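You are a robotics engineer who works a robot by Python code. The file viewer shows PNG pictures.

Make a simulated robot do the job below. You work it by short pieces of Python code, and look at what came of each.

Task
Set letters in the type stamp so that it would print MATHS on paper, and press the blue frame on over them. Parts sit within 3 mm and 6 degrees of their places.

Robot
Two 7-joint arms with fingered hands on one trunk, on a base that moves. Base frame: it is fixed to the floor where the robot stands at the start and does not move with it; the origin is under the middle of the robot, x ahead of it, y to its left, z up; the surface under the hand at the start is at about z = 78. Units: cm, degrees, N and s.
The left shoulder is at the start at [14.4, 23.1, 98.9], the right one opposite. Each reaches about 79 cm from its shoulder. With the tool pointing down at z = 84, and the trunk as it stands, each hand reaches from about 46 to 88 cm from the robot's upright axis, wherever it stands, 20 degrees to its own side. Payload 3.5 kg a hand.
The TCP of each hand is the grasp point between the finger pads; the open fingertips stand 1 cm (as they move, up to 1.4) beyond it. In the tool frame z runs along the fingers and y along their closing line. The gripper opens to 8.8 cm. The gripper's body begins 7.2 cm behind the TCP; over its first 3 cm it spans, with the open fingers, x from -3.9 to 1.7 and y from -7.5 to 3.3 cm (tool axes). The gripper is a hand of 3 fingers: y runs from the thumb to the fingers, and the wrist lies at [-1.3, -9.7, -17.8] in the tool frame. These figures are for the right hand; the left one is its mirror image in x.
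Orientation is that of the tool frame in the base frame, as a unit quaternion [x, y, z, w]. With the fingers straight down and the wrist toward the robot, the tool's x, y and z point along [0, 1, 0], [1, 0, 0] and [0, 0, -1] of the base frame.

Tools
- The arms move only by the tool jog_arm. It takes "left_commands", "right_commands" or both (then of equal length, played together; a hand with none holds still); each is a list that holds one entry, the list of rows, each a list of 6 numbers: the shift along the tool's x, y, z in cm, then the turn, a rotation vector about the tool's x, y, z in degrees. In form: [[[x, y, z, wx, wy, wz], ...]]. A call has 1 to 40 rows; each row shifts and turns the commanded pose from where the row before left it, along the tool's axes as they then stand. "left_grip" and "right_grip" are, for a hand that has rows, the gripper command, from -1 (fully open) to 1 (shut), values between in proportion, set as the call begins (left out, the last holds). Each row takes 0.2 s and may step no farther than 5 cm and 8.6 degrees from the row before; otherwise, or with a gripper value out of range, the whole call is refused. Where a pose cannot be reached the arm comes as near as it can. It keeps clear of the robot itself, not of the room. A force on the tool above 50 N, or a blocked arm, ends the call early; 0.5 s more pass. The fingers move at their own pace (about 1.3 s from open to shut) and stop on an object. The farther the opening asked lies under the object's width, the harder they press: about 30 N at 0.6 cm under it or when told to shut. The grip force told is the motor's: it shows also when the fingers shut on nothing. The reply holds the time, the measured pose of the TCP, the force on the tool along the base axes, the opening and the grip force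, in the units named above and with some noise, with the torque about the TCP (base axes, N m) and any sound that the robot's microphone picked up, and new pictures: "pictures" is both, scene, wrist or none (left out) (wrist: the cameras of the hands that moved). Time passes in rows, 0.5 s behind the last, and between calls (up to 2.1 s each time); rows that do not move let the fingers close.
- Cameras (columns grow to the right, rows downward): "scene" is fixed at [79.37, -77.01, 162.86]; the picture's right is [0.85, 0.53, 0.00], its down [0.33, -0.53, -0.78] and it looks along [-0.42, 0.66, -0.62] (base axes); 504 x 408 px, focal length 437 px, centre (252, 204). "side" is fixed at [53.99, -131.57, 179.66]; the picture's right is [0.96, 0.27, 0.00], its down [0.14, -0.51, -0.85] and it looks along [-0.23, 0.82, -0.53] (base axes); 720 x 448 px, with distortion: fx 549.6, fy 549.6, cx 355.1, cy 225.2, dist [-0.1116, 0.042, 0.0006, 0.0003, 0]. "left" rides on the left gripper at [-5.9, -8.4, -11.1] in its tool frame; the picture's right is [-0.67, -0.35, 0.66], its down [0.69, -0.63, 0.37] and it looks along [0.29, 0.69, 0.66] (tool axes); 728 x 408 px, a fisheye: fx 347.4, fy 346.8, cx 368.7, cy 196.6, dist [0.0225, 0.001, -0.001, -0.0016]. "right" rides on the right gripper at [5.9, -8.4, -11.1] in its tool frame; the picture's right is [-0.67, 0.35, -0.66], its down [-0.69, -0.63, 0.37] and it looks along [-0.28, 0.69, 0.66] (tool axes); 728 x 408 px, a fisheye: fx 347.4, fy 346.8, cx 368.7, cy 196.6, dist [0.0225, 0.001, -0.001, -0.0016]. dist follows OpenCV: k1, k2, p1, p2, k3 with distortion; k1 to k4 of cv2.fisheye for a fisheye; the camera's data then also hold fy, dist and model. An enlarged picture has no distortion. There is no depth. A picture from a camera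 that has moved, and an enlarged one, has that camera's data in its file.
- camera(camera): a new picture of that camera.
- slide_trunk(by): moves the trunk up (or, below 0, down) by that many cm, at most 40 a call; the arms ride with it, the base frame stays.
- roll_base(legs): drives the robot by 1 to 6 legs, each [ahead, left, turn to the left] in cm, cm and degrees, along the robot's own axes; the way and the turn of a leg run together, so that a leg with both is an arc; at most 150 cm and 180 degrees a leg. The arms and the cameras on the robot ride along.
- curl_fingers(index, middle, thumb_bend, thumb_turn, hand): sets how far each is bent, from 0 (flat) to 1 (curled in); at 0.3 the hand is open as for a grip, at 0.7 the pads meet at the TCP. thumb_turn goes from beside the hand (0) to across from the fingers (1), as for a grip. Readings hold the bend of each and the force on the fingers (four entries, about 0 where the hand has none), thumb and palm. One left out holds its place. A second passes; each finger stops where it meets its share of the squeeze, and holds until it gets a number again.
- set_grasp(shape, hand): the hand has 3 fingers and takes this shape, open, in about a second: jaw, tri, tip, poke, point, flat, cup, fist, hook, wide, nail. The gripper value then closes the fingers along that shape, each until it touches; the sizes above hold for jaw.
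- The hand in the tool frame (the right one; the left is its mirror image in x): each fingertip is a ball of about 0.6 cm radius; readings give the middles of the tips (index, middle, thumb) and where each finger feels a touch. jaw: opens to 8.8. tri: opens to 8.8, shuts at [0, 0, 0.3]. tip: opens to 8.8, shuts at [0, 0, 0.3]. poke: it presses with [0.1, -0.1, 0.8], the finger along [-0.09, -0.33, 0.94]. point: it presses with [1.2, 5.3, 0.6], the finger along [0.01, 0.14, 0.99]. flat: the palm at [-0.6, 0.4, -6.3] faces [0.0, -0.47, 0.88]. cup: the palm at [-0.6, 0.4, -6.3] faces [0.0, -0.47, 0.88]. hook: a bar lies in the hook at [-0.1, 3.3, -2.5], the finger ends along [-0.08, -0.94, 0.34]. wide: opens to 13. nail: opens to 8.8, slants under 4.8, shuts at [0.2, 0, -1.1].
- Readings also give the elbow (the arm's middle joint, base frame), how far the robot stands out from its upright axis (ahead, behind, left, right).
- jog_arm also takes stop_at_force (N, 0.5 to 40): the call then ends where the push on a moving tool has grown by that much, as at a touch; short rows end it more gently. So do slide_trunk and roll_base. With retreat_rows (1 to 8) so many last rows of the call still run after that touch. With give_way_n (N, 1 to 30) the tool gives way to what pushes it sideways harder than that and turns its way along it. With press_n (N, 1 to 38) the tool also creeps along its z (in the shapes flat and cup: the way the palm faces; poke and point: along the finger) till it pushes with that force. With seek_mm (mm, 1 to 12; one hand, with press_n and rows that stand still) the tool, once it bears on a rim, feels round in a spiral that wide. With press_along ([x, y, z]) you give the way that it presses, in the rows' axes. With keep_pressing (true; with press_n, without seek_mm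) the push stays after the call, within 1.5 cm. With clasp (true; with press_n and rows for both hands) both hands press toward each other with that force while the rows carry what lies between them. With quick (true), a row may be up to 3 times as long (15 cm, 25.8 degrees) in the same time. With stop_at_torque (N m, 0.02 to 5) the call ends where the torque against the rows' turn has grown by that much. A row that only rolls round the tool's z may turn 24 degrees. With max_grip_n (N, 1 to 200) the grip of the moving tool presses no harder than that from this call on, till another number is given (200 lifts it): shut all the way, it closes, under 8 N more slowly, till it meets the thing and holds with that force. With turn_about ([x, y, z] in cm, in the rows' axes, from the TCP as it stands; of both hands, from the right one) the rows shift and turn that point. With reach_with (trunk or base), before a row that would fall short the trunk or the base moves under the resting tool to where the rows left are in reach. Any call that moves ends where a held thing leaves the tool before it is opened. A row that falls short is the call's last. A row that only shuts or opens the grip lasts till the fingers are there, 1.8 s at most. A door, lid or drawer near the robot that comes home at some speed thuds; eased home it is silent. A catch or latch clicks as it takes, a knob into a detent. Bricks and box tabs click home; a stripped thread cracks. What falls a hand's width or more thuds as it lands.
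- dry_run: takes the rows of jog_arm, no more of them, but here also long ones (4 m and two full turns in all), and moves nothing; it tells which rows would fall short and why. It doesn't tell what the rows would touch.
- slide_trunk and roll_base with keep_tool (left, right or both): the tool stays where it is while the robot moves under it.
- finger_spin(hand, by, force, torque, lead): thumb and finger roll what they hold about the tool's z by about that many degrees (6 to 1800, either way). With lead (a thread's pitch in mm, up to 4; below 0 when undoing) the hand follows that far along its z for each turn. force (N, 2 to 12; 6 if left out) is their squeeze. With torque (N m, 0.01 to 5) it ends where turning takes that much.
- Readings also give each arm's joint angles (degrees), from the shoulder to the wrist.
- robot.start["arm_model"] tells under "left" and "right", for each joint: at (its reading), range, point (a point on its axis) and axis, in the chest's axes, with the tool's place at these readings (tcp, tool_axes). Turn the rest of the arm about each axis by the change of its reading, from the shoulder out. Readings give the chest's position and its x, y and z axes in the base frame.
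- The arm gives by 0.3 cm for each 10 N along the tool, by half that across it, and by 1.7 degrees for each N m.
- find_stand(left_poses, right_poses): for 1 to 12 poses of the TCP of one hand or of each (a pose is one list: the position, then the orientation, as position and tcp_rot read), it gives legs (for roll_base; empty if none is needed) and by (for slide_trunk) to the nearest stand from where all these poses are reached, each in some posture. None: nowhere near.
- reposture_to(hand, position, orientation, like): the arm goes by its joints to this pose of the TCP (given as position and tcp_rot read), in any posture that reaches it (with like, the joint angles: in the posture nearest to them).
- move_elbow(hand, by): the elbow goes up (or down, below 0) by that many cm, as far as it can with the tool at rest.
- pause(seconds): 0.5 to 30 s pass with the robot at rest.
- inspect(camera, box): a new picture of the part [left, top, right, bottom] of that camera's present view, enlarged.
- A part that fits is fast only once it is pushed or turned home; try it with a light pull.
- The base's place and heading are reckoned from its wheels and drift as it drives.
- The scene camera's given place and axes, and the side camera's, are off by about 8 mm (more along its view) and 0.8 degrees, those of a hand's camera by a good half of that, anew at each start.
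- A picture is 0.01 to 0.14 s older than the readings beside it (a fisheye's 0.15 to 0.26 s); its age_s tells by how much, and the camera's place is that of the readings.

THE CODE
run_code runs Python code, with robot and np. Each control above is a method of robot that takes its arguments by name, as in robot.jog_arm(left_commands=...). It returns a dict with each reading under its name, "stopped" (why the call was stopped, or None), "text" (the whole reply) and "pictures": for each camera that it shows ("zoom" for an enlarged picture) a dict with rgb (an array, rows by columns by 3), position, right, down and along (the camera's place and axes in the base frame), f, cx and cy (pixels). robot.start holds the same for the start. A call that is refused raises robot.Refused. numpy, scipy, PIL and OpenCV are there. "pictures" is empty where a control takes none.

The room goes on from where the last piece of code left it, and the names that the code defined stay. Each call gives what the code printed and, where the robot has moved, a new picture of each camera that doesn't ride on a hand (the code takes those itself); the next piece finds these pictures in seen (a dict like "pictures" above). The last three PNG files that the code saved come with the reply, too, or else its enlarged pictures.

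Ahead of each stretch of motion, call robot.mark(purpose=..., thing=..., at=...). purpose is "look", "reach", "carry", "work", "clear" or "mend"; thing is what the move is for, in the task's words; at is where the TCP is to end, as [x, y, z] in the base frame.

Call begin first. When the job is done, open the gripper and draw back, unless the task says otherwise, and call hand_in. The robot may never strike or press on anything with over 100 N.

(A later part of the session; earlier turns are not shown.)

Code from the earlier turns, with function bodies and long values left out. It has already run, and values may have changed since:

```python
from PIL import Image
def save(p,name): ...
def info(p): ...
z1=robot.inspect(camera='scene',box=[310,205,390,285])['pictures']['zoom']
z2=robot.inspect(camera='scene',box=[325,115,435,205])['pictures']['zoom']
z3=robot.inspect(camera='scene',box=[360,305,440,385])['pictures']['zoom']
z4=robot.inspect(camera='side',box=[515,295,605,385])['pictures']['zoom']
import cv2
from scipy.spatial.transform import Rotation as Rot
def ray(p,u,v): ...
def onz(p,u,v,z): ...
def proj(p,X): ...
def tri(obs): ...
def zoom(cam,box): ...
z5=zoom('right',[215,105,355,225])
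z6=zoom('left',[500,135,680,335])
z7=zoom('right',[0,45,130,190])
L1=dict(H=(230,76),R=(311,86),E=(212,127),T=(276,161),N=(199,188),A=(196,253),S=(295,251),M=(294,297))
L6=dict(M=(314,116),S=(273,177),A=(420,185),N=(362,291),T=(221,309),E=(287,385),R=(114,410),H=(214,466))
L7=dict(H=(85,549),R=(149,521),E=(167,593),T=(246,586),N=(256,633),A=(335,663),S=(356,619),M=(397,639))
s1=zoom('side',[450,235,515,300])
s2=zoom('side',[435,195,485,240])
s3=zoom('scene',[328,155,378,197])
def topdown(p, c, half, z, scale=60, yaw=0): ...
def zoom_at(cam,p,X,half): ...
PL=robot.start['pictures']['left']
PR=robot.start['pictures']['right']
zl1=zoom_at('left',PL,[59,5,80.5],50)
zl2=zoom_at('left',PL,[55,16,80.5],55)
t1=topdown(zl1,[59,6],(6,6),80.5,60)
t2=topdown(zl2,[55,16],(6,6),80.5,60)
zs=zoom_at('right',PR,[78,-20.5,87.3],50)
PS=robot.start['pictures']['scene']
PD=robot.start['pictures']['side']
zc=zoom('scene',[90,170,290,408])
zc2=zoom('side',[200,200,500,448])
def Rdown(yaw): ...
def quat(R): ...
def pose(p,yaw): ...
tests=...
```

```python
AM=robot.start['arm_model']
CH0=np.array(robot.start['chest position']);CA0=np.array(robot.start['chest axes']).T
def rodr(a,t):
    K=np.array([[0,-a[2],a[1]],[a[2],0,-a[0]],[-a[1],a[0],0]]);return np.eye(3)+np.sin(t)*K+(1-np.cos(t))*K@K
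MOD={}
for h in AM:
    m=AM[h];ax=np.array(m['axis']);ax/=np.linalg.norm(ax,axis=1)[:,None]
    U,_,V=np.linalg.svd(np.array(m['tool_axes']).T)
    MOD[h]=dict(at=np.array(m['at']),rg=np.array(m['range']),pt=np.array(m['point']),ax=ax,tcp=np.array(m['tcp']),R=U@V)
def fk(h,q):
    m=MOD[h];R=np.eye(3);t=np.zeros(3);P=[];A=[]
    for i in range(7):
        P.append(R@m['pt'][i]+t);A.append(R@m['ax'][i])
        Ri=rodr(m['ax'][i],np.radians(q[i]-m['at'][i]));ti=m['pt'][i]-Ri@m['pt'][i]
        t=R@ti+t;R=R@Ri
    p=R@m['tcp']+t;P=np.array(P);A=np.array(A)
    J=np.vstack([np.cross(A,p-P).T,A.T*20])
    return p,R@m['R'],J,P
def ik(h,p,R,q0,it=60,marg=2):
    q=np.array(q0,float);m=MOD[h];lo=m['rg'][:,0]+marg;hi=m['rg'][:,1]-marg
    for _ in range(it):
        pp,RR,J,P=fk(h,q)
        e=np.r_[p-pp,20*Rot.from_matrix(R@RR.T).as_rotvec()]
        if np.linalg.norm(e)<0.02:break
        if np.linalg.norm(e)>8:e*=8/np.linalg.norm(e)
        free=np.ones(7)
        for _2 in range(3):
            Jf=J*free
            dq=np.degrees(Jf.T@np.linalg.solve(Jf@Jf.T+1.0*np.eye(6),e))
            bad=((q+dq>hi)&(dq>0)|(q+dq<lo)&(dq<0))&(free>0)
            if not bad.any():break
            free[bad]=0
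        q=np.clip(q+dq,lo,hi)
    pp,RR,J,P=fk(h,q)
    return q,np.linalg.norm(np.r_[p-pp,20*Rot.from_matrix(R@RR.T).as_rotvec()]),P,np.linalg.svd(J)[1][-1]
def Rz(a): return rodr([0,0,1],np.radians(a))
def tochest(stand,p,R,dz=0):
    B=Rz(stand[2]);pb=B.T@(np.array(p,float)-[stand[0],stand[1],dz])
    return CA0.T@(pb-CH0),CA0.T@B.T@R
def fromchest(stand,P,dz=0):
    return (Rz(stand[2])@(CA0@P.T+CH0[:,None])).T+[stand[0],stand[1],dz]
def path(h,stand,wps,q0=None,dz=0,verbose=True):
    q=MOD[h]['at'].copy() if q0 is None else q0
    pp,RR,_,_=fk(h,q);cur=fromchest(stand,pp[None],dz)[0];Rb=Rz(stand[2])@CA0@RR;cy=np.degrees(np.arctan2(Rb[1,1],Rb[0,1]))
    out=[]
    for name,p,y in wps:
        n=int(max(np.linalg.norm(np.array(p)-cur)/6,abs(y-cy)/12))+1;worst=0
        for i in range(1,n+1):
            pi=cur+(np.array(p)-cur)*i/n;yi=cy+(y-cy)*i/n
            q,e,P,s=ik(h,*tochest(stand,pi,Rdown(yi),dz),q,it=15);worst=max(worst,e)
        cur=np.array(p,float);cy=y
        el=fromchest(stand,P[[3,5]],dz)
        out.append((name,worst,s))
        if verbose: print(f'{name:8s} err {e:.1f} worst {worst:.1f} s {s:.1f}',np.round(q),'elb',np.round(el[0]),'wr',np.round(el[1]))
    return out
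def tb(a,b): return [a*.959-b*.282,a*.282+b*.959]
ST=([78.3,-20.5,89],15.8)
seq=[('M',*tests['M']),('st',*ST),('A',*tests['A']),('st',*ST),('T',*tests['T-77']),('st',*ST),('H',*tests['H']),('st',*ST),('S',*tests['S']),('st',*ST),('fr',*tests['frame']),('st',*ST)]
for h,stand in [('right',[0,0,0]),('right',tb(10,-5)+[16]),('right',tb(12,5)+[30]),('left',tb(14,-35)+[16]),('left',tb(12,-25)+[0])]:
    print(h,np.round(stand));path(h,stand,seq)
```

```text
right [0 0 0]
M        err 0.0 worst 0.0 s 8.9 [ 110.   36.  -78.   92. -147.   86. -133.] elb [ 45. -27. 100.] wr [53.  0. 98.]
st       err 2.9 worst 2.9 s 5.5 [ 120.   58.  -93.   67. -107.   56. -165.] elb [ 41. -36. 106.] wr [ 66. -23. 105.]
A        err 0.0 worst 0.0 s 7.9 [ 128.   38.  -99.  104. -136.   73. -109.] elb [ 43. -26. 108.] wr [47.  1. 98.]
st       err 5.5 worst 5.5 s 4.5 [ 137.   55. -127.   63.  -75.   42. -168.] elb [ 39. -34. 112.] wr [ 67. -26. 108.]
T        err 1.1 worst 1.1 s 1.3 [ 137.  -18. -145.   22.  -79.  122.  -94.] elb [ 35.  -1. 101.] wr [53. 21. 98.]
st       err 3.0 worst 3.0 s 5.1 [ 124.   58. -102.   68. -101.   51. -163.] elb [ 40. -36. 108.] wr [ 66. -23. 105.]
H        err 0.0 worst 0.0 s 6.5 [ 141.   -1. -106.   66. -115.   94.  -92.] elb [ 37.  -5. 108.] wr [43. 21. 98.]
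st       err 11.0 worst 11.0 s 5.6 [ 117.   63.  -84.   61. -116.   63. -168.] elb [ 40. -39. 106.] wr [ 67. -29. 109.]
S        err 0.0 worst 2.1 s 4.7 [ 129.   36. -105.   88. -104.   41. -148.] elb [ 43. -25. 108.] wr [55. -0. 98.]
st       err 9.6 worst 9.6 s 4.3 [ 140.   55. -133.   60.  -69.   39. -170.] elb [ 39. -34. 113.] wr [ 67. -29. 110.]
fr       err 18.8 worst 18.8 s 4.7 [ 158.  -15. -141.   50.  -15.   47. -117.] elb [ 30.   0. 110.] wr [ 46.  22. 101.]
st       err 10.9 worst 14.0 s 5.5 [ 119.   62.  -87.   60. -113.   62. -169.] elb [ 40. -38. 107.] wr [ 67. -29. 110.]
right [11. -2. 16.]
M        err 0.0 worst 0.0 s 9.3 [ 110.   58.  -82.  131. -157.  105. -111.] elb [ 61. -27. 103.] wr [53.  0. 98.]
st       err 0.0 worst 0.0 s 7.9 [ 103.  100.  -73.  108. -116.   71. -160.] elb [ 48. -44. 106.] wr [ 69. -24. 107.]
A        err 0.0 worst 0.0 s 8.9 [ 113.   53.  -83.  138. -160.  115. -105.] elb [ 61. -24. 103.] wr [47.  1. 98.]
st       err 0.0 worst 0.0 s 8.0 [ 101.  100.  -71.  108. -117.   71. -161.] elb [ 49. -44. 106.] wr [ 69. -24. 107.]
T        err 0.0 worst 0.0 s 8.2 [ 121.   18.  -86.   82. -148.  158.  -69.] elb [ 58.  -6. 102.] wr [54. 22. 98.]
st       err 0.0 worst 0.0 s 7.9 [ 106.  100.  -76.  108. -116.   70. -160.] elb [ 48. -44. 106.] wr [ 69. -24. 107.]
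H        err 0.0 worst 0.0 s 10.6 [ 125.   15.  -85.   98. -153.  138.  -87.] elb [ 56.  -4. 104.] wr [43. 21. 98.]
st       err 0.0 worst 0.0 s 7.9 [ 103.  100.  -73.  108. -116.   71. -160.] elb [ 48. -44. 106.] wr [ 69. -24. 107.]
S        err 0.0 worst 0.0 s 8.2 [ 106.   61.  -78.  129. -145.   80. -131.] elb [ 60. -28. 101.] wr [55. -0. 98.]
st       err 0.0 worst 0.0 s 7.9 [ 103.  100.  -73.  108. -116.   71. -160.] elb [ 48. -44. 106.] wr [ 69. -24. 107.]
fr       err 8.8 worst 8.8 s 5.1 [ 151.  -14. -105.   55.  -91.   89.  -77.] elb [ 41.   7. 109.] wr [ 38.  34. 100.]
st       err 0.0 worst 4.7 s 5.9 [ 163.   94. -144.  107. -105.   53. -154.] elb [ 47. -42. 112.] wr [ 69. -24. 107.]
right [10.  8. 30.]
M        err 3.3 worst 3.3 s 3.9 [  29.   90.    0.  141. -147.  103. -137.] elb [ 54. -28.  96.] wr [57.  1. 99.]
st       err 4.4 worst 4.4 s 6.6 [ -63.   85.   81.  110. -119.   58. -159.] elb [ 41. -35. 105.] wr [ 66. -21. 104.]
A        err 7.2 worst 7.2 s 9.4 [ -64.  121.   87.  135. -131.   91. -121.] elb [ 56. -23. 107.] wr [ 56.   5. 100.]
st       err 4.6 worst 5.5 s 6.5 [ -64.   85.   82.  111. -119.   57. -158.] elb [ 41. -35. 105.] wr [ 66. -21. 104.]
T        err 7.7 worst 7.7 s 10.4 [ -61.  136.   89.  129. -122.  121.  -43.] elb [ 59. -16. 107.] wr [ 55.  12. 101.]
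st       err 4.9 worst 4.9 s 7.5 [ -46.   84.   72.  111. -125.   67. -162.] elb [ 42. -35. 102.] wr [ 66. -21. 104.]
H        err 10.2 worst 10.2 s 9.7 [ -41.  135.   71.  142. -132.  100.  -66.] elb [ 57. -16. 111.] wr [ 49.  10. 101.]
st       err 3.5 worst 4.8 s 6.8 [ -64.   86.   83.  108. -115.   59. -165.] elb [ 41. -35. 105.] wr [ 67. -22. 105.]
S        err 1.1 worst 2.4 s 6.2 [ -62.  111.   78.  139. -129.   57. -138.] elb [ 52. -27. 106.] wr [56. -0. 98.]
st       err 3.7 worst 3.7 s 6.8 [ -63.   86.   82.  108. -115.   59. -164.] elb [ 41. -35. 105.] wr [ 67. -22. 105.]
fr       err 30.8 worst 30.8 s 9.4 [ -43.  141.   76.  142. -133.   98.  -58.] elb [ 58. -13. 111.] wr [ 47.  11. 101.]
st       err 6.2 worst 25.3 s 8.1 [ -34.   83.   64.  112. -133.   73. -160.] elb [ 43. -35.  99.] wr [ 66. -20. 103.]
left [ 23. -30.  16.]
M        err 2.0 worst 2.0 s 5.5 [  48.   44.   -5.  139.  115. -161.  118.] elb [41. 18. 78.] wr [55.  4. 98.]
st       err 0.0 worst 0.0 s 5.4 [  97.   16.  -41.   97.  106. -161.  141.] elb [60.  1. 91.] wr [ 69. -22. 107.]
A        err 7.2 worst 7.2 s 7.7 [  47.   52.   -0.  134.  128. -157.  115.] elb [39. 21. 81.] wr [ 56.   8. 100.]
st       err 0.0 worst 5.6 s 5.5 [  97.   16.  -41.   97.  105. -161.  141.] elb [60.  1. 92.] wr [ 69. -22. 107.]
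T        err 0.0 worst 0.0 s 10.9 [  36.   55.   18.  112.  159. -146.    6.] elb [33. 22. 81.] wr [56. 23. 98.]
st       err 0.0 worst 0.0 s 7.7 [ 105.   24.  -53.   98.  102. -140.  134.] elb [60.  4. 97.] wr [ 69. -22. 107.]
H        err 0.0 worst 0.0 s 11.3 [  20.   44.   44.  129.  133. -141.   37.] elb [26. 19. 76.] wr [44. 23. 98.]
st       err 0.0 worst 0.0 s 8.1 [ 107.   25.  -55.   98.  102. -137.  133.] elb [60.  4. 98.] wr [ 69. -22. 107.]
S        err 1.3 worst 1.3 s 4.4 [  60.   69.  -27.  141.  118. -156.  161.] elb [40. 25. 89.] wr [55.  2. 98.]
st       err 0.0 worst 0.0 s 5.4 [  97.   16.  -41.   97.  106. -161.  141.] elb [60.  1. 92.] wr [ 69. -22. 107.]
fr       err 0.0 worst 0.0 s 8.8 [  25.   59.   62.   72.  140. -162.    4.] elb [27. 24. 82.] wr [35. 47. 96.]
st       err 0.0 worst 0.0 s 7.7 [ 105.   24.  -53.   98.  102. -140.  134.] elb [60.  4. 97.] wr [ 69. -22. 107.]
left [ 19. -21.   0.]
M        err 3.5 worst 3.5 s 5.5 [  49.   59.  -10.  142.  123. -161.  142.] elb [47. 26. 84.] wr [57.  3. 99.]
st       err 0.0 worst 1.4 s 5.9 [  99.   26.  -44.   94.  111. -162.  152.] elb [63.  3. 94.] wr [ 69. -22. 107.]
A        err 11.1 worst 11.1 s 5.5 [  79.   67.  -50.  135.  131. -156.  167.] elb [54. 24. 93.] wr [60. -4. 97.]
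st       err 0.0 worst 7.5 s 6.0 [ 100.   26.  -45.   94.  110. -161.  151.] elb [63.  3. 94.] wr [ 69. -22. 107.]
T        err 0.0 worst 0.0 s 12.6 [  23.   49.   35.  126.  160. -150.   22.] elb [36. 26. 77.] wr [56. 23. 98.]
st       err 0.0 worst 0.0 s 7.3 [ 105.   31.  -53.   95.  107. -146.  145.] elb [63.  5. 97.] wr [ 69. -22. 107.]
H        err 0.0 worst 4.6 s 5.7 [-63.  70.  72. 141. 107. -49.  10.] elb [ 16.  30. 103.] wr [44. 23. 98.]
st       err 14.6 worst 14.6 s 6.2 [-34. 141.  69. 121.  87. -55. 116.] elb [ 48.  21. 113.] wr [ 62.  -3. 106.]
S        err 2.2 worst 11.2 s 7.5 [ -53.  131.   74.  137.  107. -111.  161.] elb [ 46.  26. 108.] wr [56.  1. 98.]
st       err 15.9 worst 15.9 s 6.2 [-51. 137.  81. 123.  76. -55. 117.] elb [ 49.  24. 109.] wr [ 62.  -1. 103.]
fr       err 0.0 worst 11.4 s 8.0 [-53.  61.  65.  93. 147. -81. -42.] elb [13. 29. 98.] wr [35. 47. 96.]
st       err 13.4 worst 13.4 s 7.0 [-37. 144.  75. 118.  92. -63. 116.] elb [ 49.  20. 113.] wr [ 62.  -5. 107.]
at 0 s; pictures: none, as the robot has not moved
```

```python
def getpose(r,h): return np.array(r[h+'_position'],float),Rot.from_quat(r[h+'_tcp_rot']).as_matrix()
def rows_from(p0,R0,poses):
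    rows=[];p,R=p0,R0
    for p1,R1 in poses:
        rows.append([float(x) for x in np.r_[R.T@(np.array(p1)-p),np.degrees(Rot.from_matrix(R.T@R1).as_rotvec())]]);p,R=np.array(p1,float),R1
    return rows
def virt(stand,p,y):
    return Rz(stand[2]).T@(np.array(p,float)-[stand[0],stand[1],0]),Rdown(y-stand[2])
def dry(stand,seq,h='right',park=None):
    p0,R0=getpose(robot.start,h)
    rows=rows_from(p0,R0,[virt(stand,p,y) for _,p,y in seq])
    kw={h+'_commands':[rows]}
    if park is not None:
        o='left' if h=='right' else 'right'
        p1,R1=getpose(robot.start,o)
        kw[o+'_commands']=[rows_from(p1,R1,[park]*len(rows))]
    r=robot.dry_run(**kw);return r
up=lambda k,z=92:(k+'u',[*tests[k][0][:2],z],tests[k][1])
dn=lambda k:(k,*tests[k])
park=(np.array([45,45,112.]),Rdown(0))
for stand in [tb(10,-5)+[16],tb(13,0)+[16],tb(14,5)+[16],tb(14,0)+[25]]:
    print('STAND',np.round(stand))
    for sq in [[dn('M'),('st',*ST),dn('A'),('st',*ST),dn('S'),('st',*ST)],[('st',*ST),up('T-77'),dn('T-77'),up('T-77'),('st',*ST),dn('H'),('st',*ST)],[('st',*ST),up('frame'),dn('frame'),up('frame'),('st',*ST)]]:
        print([s[0] for s in sq],dry(stand,sq,park=park)['text'])
```

```text
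STAND [11. -2. 16.]
['M', 'st', 'A', 'st', 'S', 'st'] every row is in reach
left fingertips at the last pose, as now bent (base frame): [[49.7, 44.6, 112.0], [49.8, 46.0, 111.9], [39.8, 45.1, 112.1]]
right fingertips at the last pose, as now bent (base frame): [[64.4, -36.0, 88.9], [64.5, -37.4, 88.8], [54.5, -36.4, 89.0]]
['st', 'T-77u', 'T-77', 'T-77u', 'st', 'H', 'st'] every row is in reach
left fingertips at the last pose, as now bent (base frame): [[49.7, 44.6, 112.0], [49.8, 46.0, 111.9], [39.8, 45.1, 112.1]]
right fingertips at the last pose, as now bent (base frame): [[64.4, -36.0, 88.9], [64.5, -37.4, 88.8], [54.5, -36.4, 89.0]]
['st', 'frameu', 'frame', 'frameu', 'st'] right hand would fall short: row 2, 3, 4, 5 (row 2: the arm would meet the robot's body; short by 19.6 cm and 10.0 degrees; another posture of the arm reaches the last pose; with reach_with the robot looks for a place from which the rows are in reach)
left fingertips at the last pose, as now bent (base frame): [[49.7, 44.6, 112.0], [49.8, 46.0, 111.9], [39.8, 45.1, 112.1]]
right fingertips at the last pose, as now bent (base frame): [[64.4, -36.0, 88.9], [64.5, -37.4, 88.8], [54.5, -36.4, 89.0]]
STAND [12.  4. 16.]
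['M', 'st', 'A', 'st', 'S', 'st'] right hand would fall short: row 3, 4 (row 3: joint 4, 5 at its end (1 is at the shoulder); short by 10.8 cm and 1.0 degrees; another posture of the arm reaches the last pose; with reach_with the robot looks for a place from which the rows are in reach)
left fingertips at the last pose, as now bent (base frame): [[49.7, 44.6, 112.0], [49.8, 46.0, 111.9], [39.8, 45.1, 112.1]]
right fingertips at the last pose, as now bent (base frame): [[61.5, -41.0, 88.9], [61.6, -42.4, 88.8], [51.6, -41.4, 89.0]]
['st', 'T-77u', 'T-77', 'T-77u', 'st', 'H', 'st'] every row is in reach
left fingertips at the last pose, as now bent (base frame): [[49.7, 44.6, 112.0], [49.8, 46.0, 111.9], [39.8, 45.1, 112.1]]
right fingertips at the last pose, as now bent (base frame): [[61.5, -41.0, 88.9], [61.6, -42.4, 88.8], [51.6, -41.4, 89.0]]
['st', 'frameu', 'frame', 'frameu', 'st'] right hand would fall short: row 2, 3, 4, 5 (row 2: the arm would meet the robot's body; short by 15.3 cm and 8.0 degrees; another posture of the arm reaches the last pose; with reach_with the robot looks for a place from which the rows are in reach)
left fingertips at the last pose, as now bent (base frame): [[49.7, 44.6, 112.0], [49.8, 46.0, 111.9], [39.8, 45.1, 112.1]]
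right fingertips at the last pose, as now bent (base frame): [[61.5, -41.0, 88.9], [61.6, -42.4, 88.8], [51.6, -41.4, 89.0]]
STAND [12.  9. 16.]
['M', 'st', 'A', 'st', 'S', 'st'] right hand would fall short: row 1, 2, 3, 4, 6 (row 1: joint 4, 5 at its end (1 is at the shoulder); short by 3.2 cm and 0.0 degrees; another posture of the arm reaches the last pose; with reach_with the robot looks for a place from which the rows are in reach)
left fingertips at the last pose, as now bent (base frame): [[49.7, 44.6, 112.0], [49.8, 46.0, 111.9], [39.8, 45.1, 112.1]]
right fingertips at the last pose, as now bent (base frame): [[60.5, -46.0, 88.9], [60.6, -47.4, 88.8], [50.6, -46.4, 89.0]]
['st', 'T-77u', 'T-77', 'T-77u', 'st', 'H', 'st'] right hand would fall short: row 1, 2, 3, 4, 5, 6, 7 (row 1: joint 7 at its end (1 is at the shoulder); short by 5.1 cm and 0.0 degrees; another posture of the arm reaches the last pose; with reach_with the robot looks for a place from which the rows are in reach)
left fingertips at the last pose, as now bent (base frame): [[49.7, 44.6, 112.0], [49.8, 46.0, 111.9], [39.8, 45.1, 112.1]]
right fingertips at the last pose, as now bent (base frame): [[60.5, -46.0, 88.9], [60.6, -47.4, 88.8], [50.6, -46.4, 89.0]]
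['st', 'frameu', 'frame', 'frameu', 'st'] right hand would fall short: row 1, 2, 3, 4, 5 (row 1: joint 7 at its end (1 is at the shoulder); short by 5.1 cm and 0.0 degrees; another posture of the arm reaches the last pose; with reach_with the robot looks for a place from which the rows are in reach)
left fingertips at the last pose, as now bent (base frame): [[49.7, 44.6, 112.0], [49.8, 46.0, 111.9], [39.8, 45.1, 112.1]]
right fingertips at the last pose, as now bent (base frame): [[60.5, -46.0, 88.9], [60.6, -47.4, 88.8], [50.6, -46.4, 89.0]]
STAND [13.  4. 25.]
['M', 'st', 'A', 'st', 'S', 'st'] right hand would fall short: row 1, 2, 3, 4 (row 1: joint 4, 5 at its end (1 is at the shoulder); short by 8.8 cm and 3.0 degrees; another posture of the arm reaches the last pose; with reach_with the robot looks for a place from which the rows are in reach)
left fingertips at the last pose, as now bent (base frame): [[49.7, 44.6, 112.0], [49.8, 46.0, 111.9], [39.8, 45.1, 112.1]]
right fingertips at the last pose, as now bent (base frame): [[53.3, -49.9, 88.9], [53.2, -51.3, 88.8], [43.5, -48.9, 89.0]]
['st', 'T-77u', 'T-77', 'T-77u', 'st', 'H', 'st'] right hand would fall short: row 6, 7 (row 6: joint 4, 5 at its end (1 is at the shoulder); short by 26.9 cm and 21.0 degrees; another posture of the arm reaches the last pose; with reach_with the robot looks for a place from which the rows are in reach)
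left fingertips at the last pose, as now bent (base frame): [[49.7, 44.6, 112.0], [49.8, 46.0, 111.9], [39.8, 45.1, 112.1]]
right fingertips at the last pose, as now bent (base frame): [[53.3, -49.9, 88.9], [53.2, -51.3, 88.8], [43.5, -48.9, 89.0]]
['st', 'frameu', 'frame', 'frameu', 'st'] right hand would fall short: row 2, 3, 4, 5 (row 2: the arm would meet the robot's body; short by 9.7 cm and 6.0 degrees; another posture of the arm reaches the last pose; with reach_with the robot looks for a place from which the rows are in reach)
left fingertips at the last pose, as now bent (base frame): [[49.7, 44.6, 112.0], [49.8, 46.0, 111.9], [39.8, 45.1, 112.1]]
right fingertips at the last pose, as now bent (base frame): [[53.3, -49.9, 88.9], [53.2, -51.3, 88.8], [43.5, -48.8, 89.0]]
at 0 s; pictures: scene, side
```

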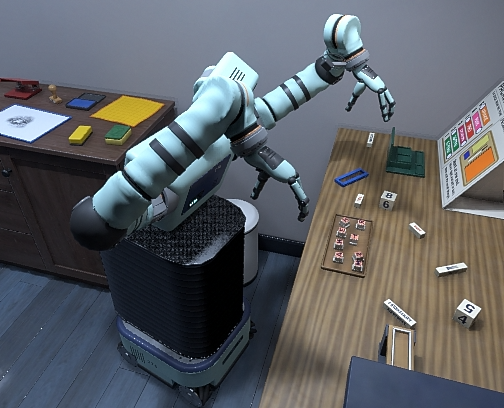

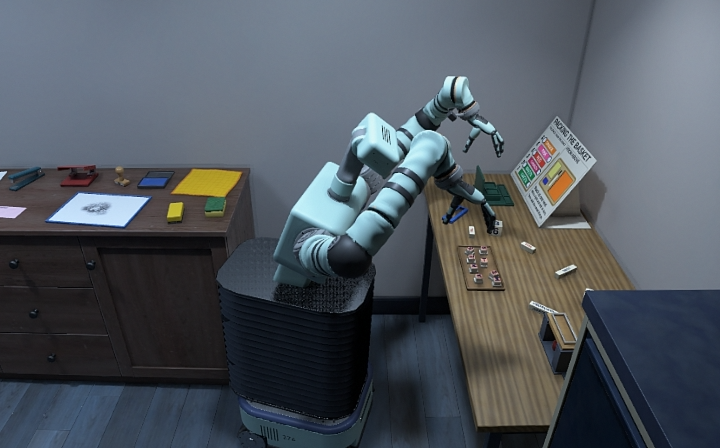

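```python
def short(t): return t.split('\n')[0][:170]
STU=([78.3,-20.5,94],15.8)
for stand in [[11,-2,16],[11,-5,16],[12,-4,10],[10,-3,10],[12,-6,13],[13,-8,16]]:
    print('STAND',stand)
    for sq in [[up('M'),dn('M'),up('M'),('st',*STU),('st',*ST),('st',*STU),up('A'),dn('A'),up('A'),('st',*STU),('st',*ST),up('S'),dn('S'),('st',*ST)],[('st',*ST),up('T-77'),dn('T-77'),up('T-77'),('st',*STU),('st',*ST),up('H'),dn('H'),('st',*ST)]]:
        print(short(dry(stand,sq)['text']))
    path('right',stand,seq[:10:2]+[seq[1]])
```

```text
STAND [11, -2, 16]
every row is in reach
every row is in reach
M        err 0.0 worst 0.0 s 9.3 [ 110.   58.  -82.  131. -157.  105. -111.] elb [ 61. -27. 103.] wr [53.  0. 98.]
A        err 0.0 worst 0.0 s 9.0 [ 113.   53.  -83.  138. -159.  114. -104.] elb [ 61. -24. 103.] wr [47.  1. 98.]
T        err 0.0 worst 0.0 s 8.2 [ 121.   18.  -86.   81. -150.  160.  -70.] elb [ 58.  -6. 102.] wr [54. 22. 98.]
H        err 0.0 worst 0.0 s 10.6 [ 124.   15.  -85.   98. -155.  139.  -88.] elb [ 56.  -4. 104.] wr [43. 21. 98.]
S        err 0.0 worst 0.0 s 8.3 [ 104.   60.  -76.  128. -146.   82. -133.] elb [ 60. -29. 100.] wr [55. -0. 98.]
st       err 0.0 worst 0.0 s 8.0 [ 100.  100.  -69.  108. -117.   71. -161.] elb [ 49. -44. 106.] wr [ 69. -24. 107.]
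STAND [11, -5, 16]
every row is in reach
every row is in reach
M        err 0.0 worst 0.0 s 9.9 [ 112.   52.  -83.  126. -157.  106. -110.] elb [ 61. -27. 103.] wr [53.  0. 98.]
A        err 0.0 worst 0.0 s 9.8 [ 115.   48.  -84.  133. -159.  114. -104.] elb [ 61. -24. 103.] wr [47.  1. 98.]
T        err 0.0 worst 0.0 s 7.3 [ 123.   12.  -87.   72. -149.  158.  -73.] elb [ 56.  -6. 102.] wr [54. 22. 98.]
H        err 0.0 worst 0.0 s 9.8 [ 125.   10.  -85.   90. -154.  137.  -90.] elb [ 55.  -5. 103.] wr [43. 21. 98.]
S        err 0.0 worst 0.0 s 8.6 [ 106.   54.  -76.  124. -147.   83. -133.] elb [ 61. -28. 100.] wr [55. -0. 98.]
st       err 0.0 worst 0.0 s 8.3 [ 101.   95.  -69.  109. -121.   75. -157.] elb [ 50. -46. 105.] wr [ 69. -24. 107.]
STAND [12, -4, 10]
every row is in reach
right hand would fall short: row 2, 3, 4, 7, 8 (row 2: the arm would meet the robot's body; short by 1.3 cm and 3.0 degrees; another posture of the arm reaches the last p
M        err 0.0 worst 0.0 s 10.1 [ 114.   45.  -83.  122. -156.  105. -111.] elb [ 60. -27. 102.] wr [53.  0. 98.]
A        err 0.0 worst 0.0 s 10.1 [ 116.   41.  -84.  130. -158.  112. -105.] elb [ 60. -24. 103.] wr [47.  1. 98.]
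T        err 0.0 worst 0.0 s 6.7 [ 125.    5.  -87.   66. -147.  156.  -75.] elb [ 54.  -6. 102.] wr [54. 22. 98.]
H        err 0.0 worst 0.0 s 9.5 [ 127.    3.  -84.   86. -153.  135.  -91.] elb [ 53.  -5. 103.] wr [43. 21. 98.]
S        err 0.0 worst 0.0 s 8.7 [ 107.   47.  -77.  120. -147.   83. -134.] elb [ 60. -29. 100.] wr [55. -0. 98.]
st       err 0.0 worst 0.0 s 8.4 [ 104.   86.  -70.  106. -123.   77. -158.] elb [ 51. -46. 105.] wr [ 69. -24. 107.]
STAND [10, -3, 10]
every row is in reach
right hand would fall short: row 2, 3, 4, 8 (row 2: the arm would meet the robot's body; short by 0.6 cm and 1.0 degrees; another posture of the arm reaches the last pose
M        err 0.0 worst 0.0 s 10.0 [ 112.   48.  -82.  121. -155.  102. -114.] elb [ 58. -27. 102.] wr [53.  0. 98.]
A        err 0.0 worst 0.0 s 10.0 [ 115.   44.  -83.  129. -158.  110. -107.] elb [ 58. -25. 103.] wr [47.  1. 98.]
T        err 0.0 worst 0.0 s 6.7 [ 125.    7.  -88.   66. -148.  155.  -77.] elb [ 53.  -6. 102.] wr [54. 22. 98.]
H        err 0.0 worst 0.0 s 9.6 [ 126.    6.  -84.   87. -154.  134.  -93.] elb [ 52.  -6. 103.] wr [43. 21. 98.]
S        err 0.0 worst 0.0 s 8.6 [ 106.   49.  -76.  118. -145.   80. -138.] elb [ 58. -29. 100.] wr [55. -0. 98.]
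st       err 0.0 worst 0.0 s 8.2 [ 103.   85.  -69.  101. -121.   75. -162.] elb [ 49. -45. 104.] wr [ 69. -24. 107.]
STAND [12, -6, 13]
every row is in reach
right hand would fall short: row 2, 3, 4, 7, 8 (row 2: the arm would meet the robot's body; short by 1.3 cm and 3.0 degrees; another posture of the arm reaches the last p
M        err 0.0 worst 0.0 s 10.3 [ 114.   46.  -83.  122. -156.  106. -110.] elb [ 61. -27. 103.] wr [53.  0. 98.]
A        err 0.0 worst 0.0 s 10.3 [ 117.   41.  -84.  129. -158.  114. -103.] elb [ 61. -24. 103.] wr [47.  1. 98.]
T        err 0.0 worst 0.0 s 6.5 [ 125.    5.  -88.   64. -147.  157.  -75.] elb [ 54.  -6. 102.] wr [54. 22. 98.]
H        err 0.0 worst 0.0 s 9.2 [ 127.    4.  -84.   84. -153.  135.  -91.] elb [ 53.  -5. 103.] wr [43. 21. 98.]
S        err 0.0 worst 0.0 s 8.8 [ 108.   48.  -77.  120. -147.   84. -133.] elb [ 61. -28. 100.] wr [55. -0. 98.]
st       err 0.0 worst 0.0 s 8.5 [ 104.   89.  -70.  109. -124.   77. -155.] elb [ 52. -47. 105.] wr [ 69. -24. 107.]
STAND [13, -8, 16]
every row is in reach
right hand would fall short: row 2, 3, 4, 7, 8 (row 2: the arm would meet the robot's body; short by 1.1 cm and 3.0 degrees; another posture of the arm reaches the last p
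M        err 0.0 worst 0.0 s 10.4 [ 114.   46.  -84.  123. -157.  109. -108.] elb [ 63. -26. 103.] wr [53.  0. 98.]
A        err 0.0 worst 0.0 s 10.5 [ 117.   40.  -84.  129. -158.  117. -101.] elb [ 63. -23. 104.] wr [47.  1. 98.]
T        err 0.0 worst 0.0 s 6.4 [ 125.    5.  -88.   64. -147.  158.  -73.] elb [ 55.  -6. 102.] wr [54. 22. 98.]
H        err 0.0 worst 0.0 s 9.0 [ 127.    3.  -85.   82. -152.  136.  -91.] elb [ 54.  -5. 103.] wr [43. 21. 98.]
S        err 0.0 worst 0.0 s 8.9 [ 108.   48.  -78.  122. -149.   86. -129.] elb [ 64. -28. 100.] wr [55. -0. 98.]
st       err 0.0 worst 0.0 s 8.7 [ 104.   93.  -70.  114. -125.   78. -151.] elb [ 53. -48. 105.] wr [ 69. -24. 107.]
at 0 s; pictures: scene, side
```

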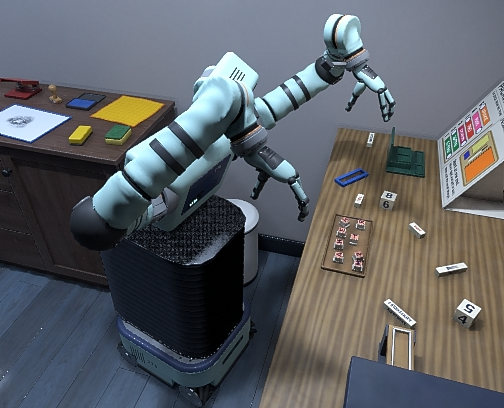

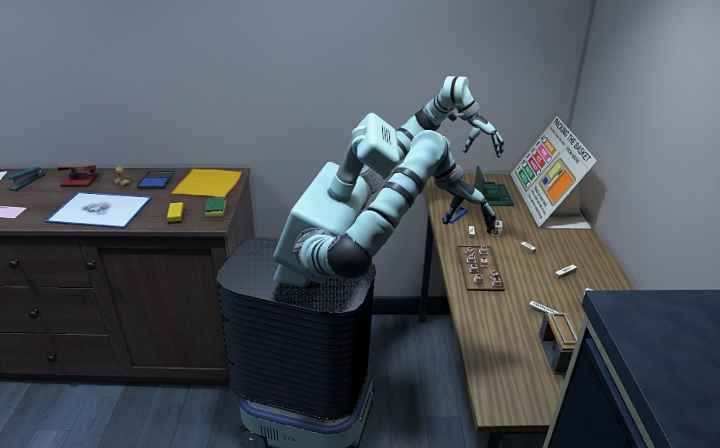

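```python
robot.mark(purpose='reach',thing='letter M',at=[61.8,4.0,80.0])
r=robot.roll_base(legs=[[10.5,-4.2,16.2]])
print(r['text'])
PR1=robot.camera(camera='right')['pictures']['right'];PL1=robot.camera(camera='left')['pictures']['left']
Image.fromarray(np.vstack([PL1['rgb'],PR1['rgb']])).save('a.png')
```

```text
t: 1.8
left_position: [53.32, 34.44, 112.14]
left_tcp_rot: [0.596, 0.803, -0.003, -0.002]
left_force: [-0.4, -0.4, 0.0]
left_wrist_torque: [-0.01, 0.0, 0.01]
left_grip_width: 8.76
left_grasp_force: 0.0
left_shape: jaw
left_bend: [0.3, 0.3, 0.3, 0.97]
left_finger forces: [0.1, 0.0, 0.0, 0.0, 0.1, 0.1]
left_fingertips: [[-0.53, 4.79, 0.15], [0.97, 5.02, 0.24], [-0.02, -4.95, 0.08]]
left_joint angles: [132.6, 81.1, -54.5, 102.8, 143.9, -134.1, 102.9]
left_elbow: [27.81, 48.88, 112.72]
right_position: [66.35, -9.35, 113.54]
right_tcp_rot: [0.596, 0.803, -0.002, -0.002]
right_force: [0.3, -0.1, -0.2]
right_wrist_torque: [-0.01, 0.01, 0.01]
right_grip_width: 8.76
right_grasp_force: 0.0
right_shape: jaw
right_bend: [0.3, 0.3, 0.3, 0.97]
right_finger forces: [0.0, 0.0, 0.0, 0.1, 0.0, 0.0]
right_fingertips: [[0.51, 4.89, 0.19], [-0.92, 5.04, 0.35], [0.0, -5.0, 0.1]]
right_joint angles: [146.6, 82.3, -71.0, 100.5, -125.3, 125.6, -172.4]
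right_elbow: [51.26, -36.42, 115.59]
trunk travel left (down, up): [-7.5, 38.0]
robot x, y, heading: [10.83, -2.43, 16.9]
stands out: [57.7, 26.3, 51.6, 50.8]
chest position: [19.25, 0.17, 97.77]
chest axes: [[0.8877, 0.2689, -0.3736], [-0.29, 0.957, -0.0001], [0.3576, 0.1084, 0.9276]]
at 2 s; pictures: scene, side, a.png
```

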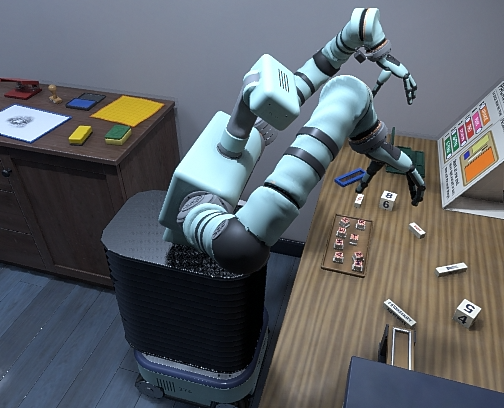

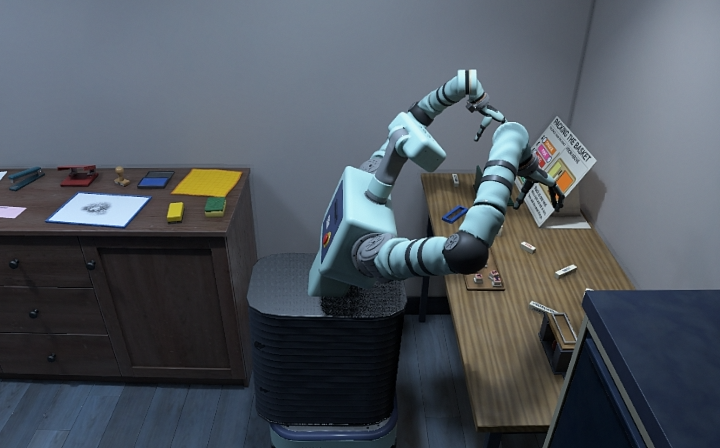

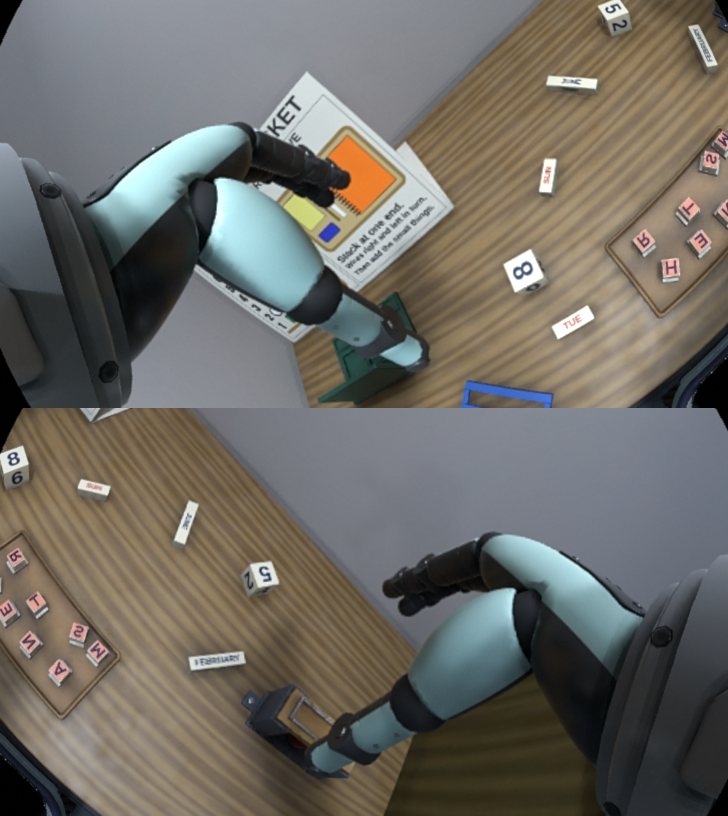

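```python
rr=[robot.camera(camera='right') for _ in range(6)]
print(rr[0].keys())
for x in rr: print(x.get('right_position'),x.get('right_tcp_rot'),np.array(x['pictures']['right']['position']).tolist(),np.array(x['pictures']['right']['along']).tolist())
za=zoom_at('right',PR1,[59,5,80.5],45)
zb=zoom('right',[290,130,480,400])
zc=zoom_at('right',PR1,[55,14,80.5],45)
save(za,'a.png');save(zb,'b.png')
Image.fromarray(np.hstack([topdown(zc,[55,16],(6,6),80.5,60),topdown(za,[59,6],(6,6),80.5,60)])).save('c.png')
```

```text
dict_keys(['stopped', 'text', 'taken', 'pictures'])
None None [56.6, -6.04, 124.75] [0.7446, -0.0723, -0.6636]
None None [56.6, -6.04, 124.75] [0.7446, -0.0723, -0.6636]
None None [56.6, -6.04, 124.75] [0.7446, -0.0723, -0.6636]
None None [56.6, -6.04, 124.75] [0.7446, -0.0723, -0.6636]
None None [56.6, -6.04, 124.75] [0.7446, -0.0723, -0.6636]
None None [56.6, -6.04, 124.75] [0.7446, -0.0723, -0.6636]
at 2 s; pictures: a.png, b.png, c.png
```

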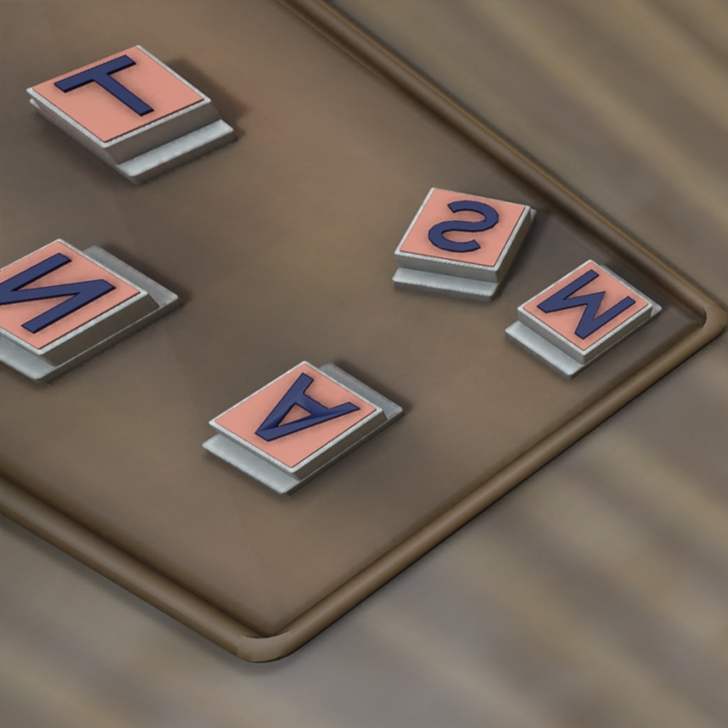

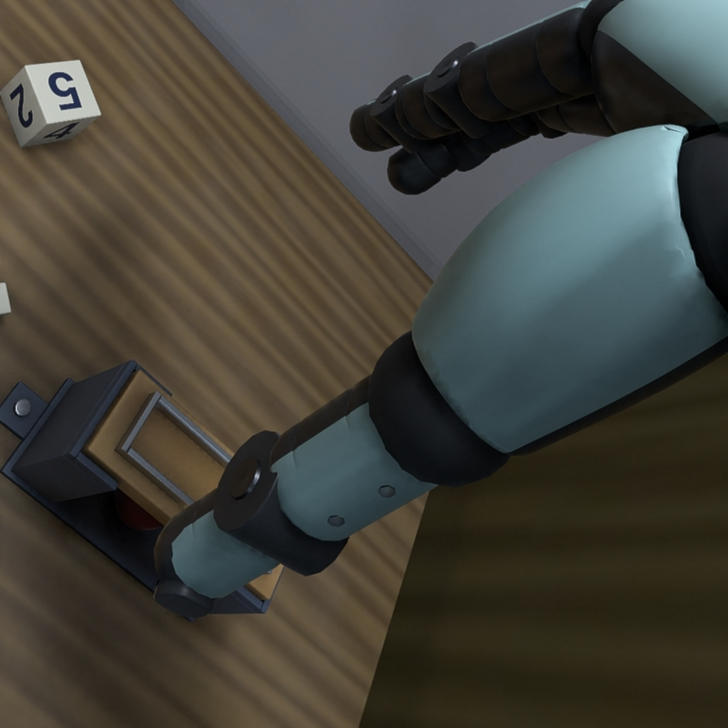

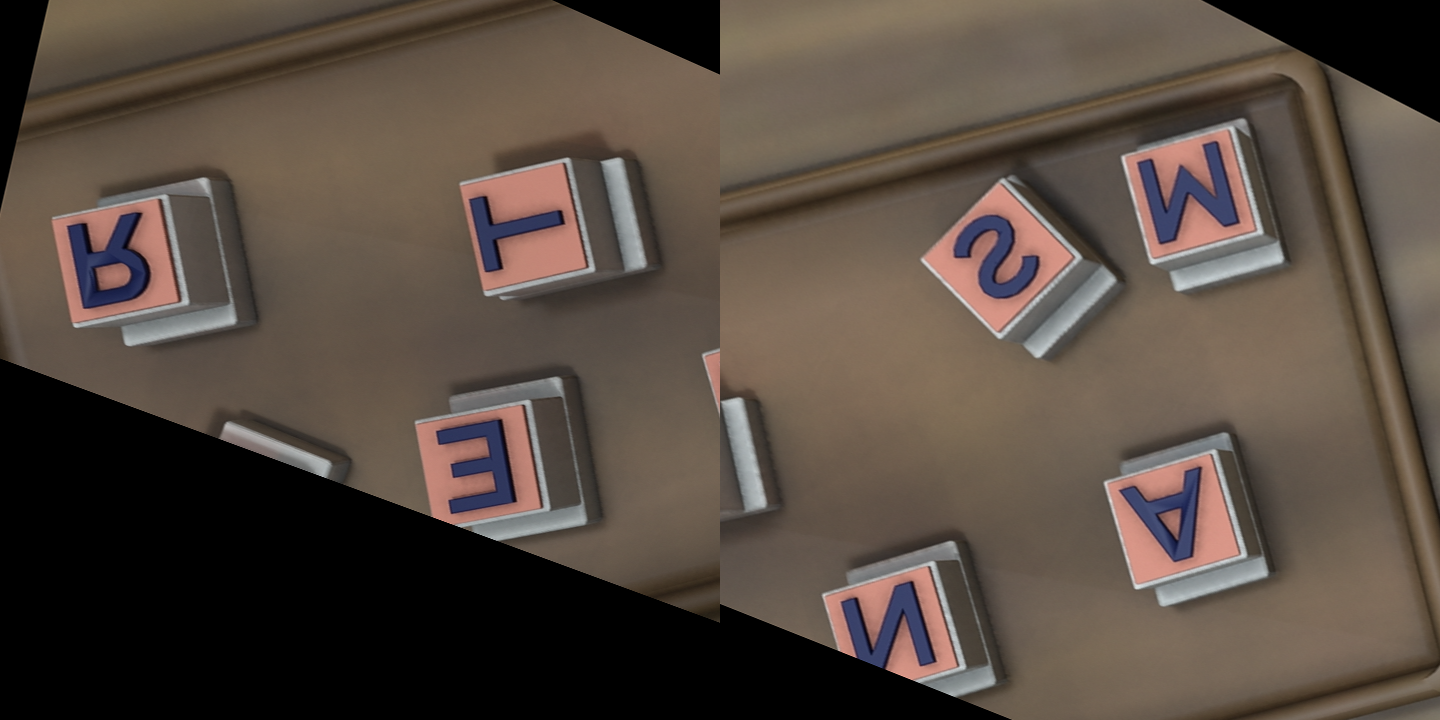

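```python
from scipy.interpolate import CubicSpline, PchipInterpolator
from scipy.spatial.transform import Slerp
LAST=r; LOG=[]
def gval(w): return float(np.clip(1-2*w/8.8,-1,1))
def yaw_of(R): return float(np.degrees(np.arctan2(R[1,1]-R[0,0],R[0,1]+R[1,0])))
def brief(r,h='right'):
    p,R=getpose(r,h)
    print(f"t {r['t']} stop {r['stopped']} | {h} p {p} yaw {yaw_of(R):.2f} zaxis {np.round(R[:,2],3).tolist()} F {r[h+'_force']} T {r[h+'_wrist_torque']} w {r[h+'_grip_width']} g {r[h+'_grasp_force']}")
    print('   tips',r[h+'_fingertips'],'ff',r[h+'_finger forces'],'q',r[h+'_joint angles'])
def plan(h,wps,R1,vmax=4.0,wmax=7.5,rot_span=(0,1),nmin=2,start=None):
    p0,R0=start if start is not None else getpose(LAST,h)
    P=np.array([p0]+[np.array(w,float) for w in wps])
    d=np.r_[0,np.cumsum(np.maximum(np.linalg.norm(np.diff(P,axis=0),axis=1),1e-3))]
    sp=PchipInterpolator(d/d[-1],P)
    ss=np.linspace(0,1,400);Q=sp(ss);arc=np.r_[0,np.cumsum(np.linalg.norm(np.diff(Q,axis=0),axis=1)+1e-9)]
    rv=Rot.from_matrix(R1@R0.T).as_rotvec()
    for n in range(nmin,41):
        t=np.arange(1,n+1)/n
        e=0.35*t+0.65*(0.5-0.5*np.cos(np.pi*t))
        pos=sp(np.interp(e*arc[-1],arc,ss))
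        er=np.clip((e-rot_span[0])/(rot_span[1]-rot_span[0]),0,1)
        poses=[(pos[i],Rot.from_rotvec(rv*er[i]).as_matrix()@R0) for i in range(n)]
        rows=rows_from(p0,R0,poses);a=np.array(rows)
        if np.linalg.norm(a[:,:3],axis=1).max()<=vmax and np.linalg.norm(a[:,3:],axis=1).max()<=wmax: return rows
    raise Exception('too long')
def jog(h,rows,grip=None,quiet=False,**kw):
    global LAST
    k={h+'_commands':[rows]}
    if grip is not None:k[h+'_grip']=grip
    r=robot.jog_arm(**k,**kw);LAST=r;LOG.append(r)
    if not quiet:brief(r,h)
    return r
def go(h,wps,R1,grip=None,check=False,vmax=4.0,wmax=7.5,rot_span=(0,1),nmin=2,**kw):
    rows=plan(h,wps,R1,vmax,wmax,rot_span,nmin)
    if check:
        t=robot.dry_run(**{h+'_commands':[rows]})['text']
        if not t.startswith('every row'):
            raise Exception(t)
    return jog(h,rows,grip,**kw)
SN={}
def snap(name,h,X,half):
    full=robot.camera(camera=h)['pictures'][h]
    z=zoom_at(h,full,X,half);z=dict(z);z['read']=LAST;z['hand']=h;SN[name]=z
    return z
SN['za']=dict(za,read=r,hand='right')
robot.mark(purpose='reach',thing='letter M',at=[61.75,4.1,80.4])
r=go('right',[[62.3,2.5,96],[61.75,4.2,86.5]],Rdown(14.5),grip=gval(3.8),check=True)
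print(r['text'])
z=snap('M_h','right',[61.75,4.1,80],60);save(z,'a.png')
save(robot.camera(camera='right')['pictures']['right'],'b.png')
```

```text
t 4.9 stop None | right p [61.29  4.3  86.8 ] yaw 14.70 zaxis [0.003, 0.0, -1.0] F [0.5, 0.0, -0.1] T [-0.01, 0.0, 0.0] w 3.92 g 0.1
   tips [[0.48, 2.51, 0.26], [-0.88, 2.51, 0.31], [0.04, -2.42, 0.19]] ff [0.1, 0.0, 0.0, 0.0, 0.0, 0.0] q [116.2, 60.6, -75.3, 130.2, -148.6, 110.5, -117.2]
t: 4.9
left_position: [53.16, 34.36, 112.2]
left_tcp_rot: [0.596, 0.803, -0.002, -0.001]
left_force: [0.1, -0.3, 0.0]
left_wrist_torque: [0.01, 0.0, -0.02]
left_grip_width: 8.76
left_grasp_force: 0.1
left_shape: jaw
left_bend: [0.3, 0.3, 0.3, 0.97]
left_finger forces: [0.0, 0.0, 0.1, 0.0, 0.0, 0.1]
left_fingertips: [[-0.53, 4.79, 0.15], [0.97, 5.02, 0.24], [-0.02, -4.95, 0.08]]
left_joint angles: [130.9, 81.2, -54.0, 103.6, 142.7, -132.8, 102.3]
left_elbow: [27.11, 48.91, 112.79]
right_position: [61.29, 4.3, 86.8]
right_tcp_rot: [0.611, 0.792, 0.001, 0.001]
right_force: [0.5, 0.0, -0.1]
right_wrist_torque: [-0.01, 0.0, 0.0]
right_grip_width: 3.92
right_grasp_force: 0.1
right_shape: jaw
right_bend: [0.53, 0.53, 0.51, 1.0]
right_finger forces: [0.1, 0.0, 0.0, 0.0, 0.0, 0.0]
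right_fingertips: [[0.48, 2.51, 0.26], [-0.88, 2.51, 0.31], [0.04, -2.42, 0.19]]
right_joint angles: [116.2, 60.6, -75.3, 130.2, -148.6, 110.5, -117.2]
right_elbow: [59.7, -26.96, 106.61]
right joints allow a turn about the tool's z of: [320.0, -50.0]
trunk travel left (down, up): [-7.5, 38.0]
robot x, y, heading: [10.81, -2.44, 16.8]
stands out: [57.6, 26.3, 51.8, 43.7]
chest position: [18.73, -0.13, 98.3]
chest axes: [[0.8912, 0.2696, -0.3649], [-0.2898, 0.9571, -0.0005], [0.3491, 0.1062, 0.9311]]
at 5 s; pictures: scene, side, a.png, b.png
```

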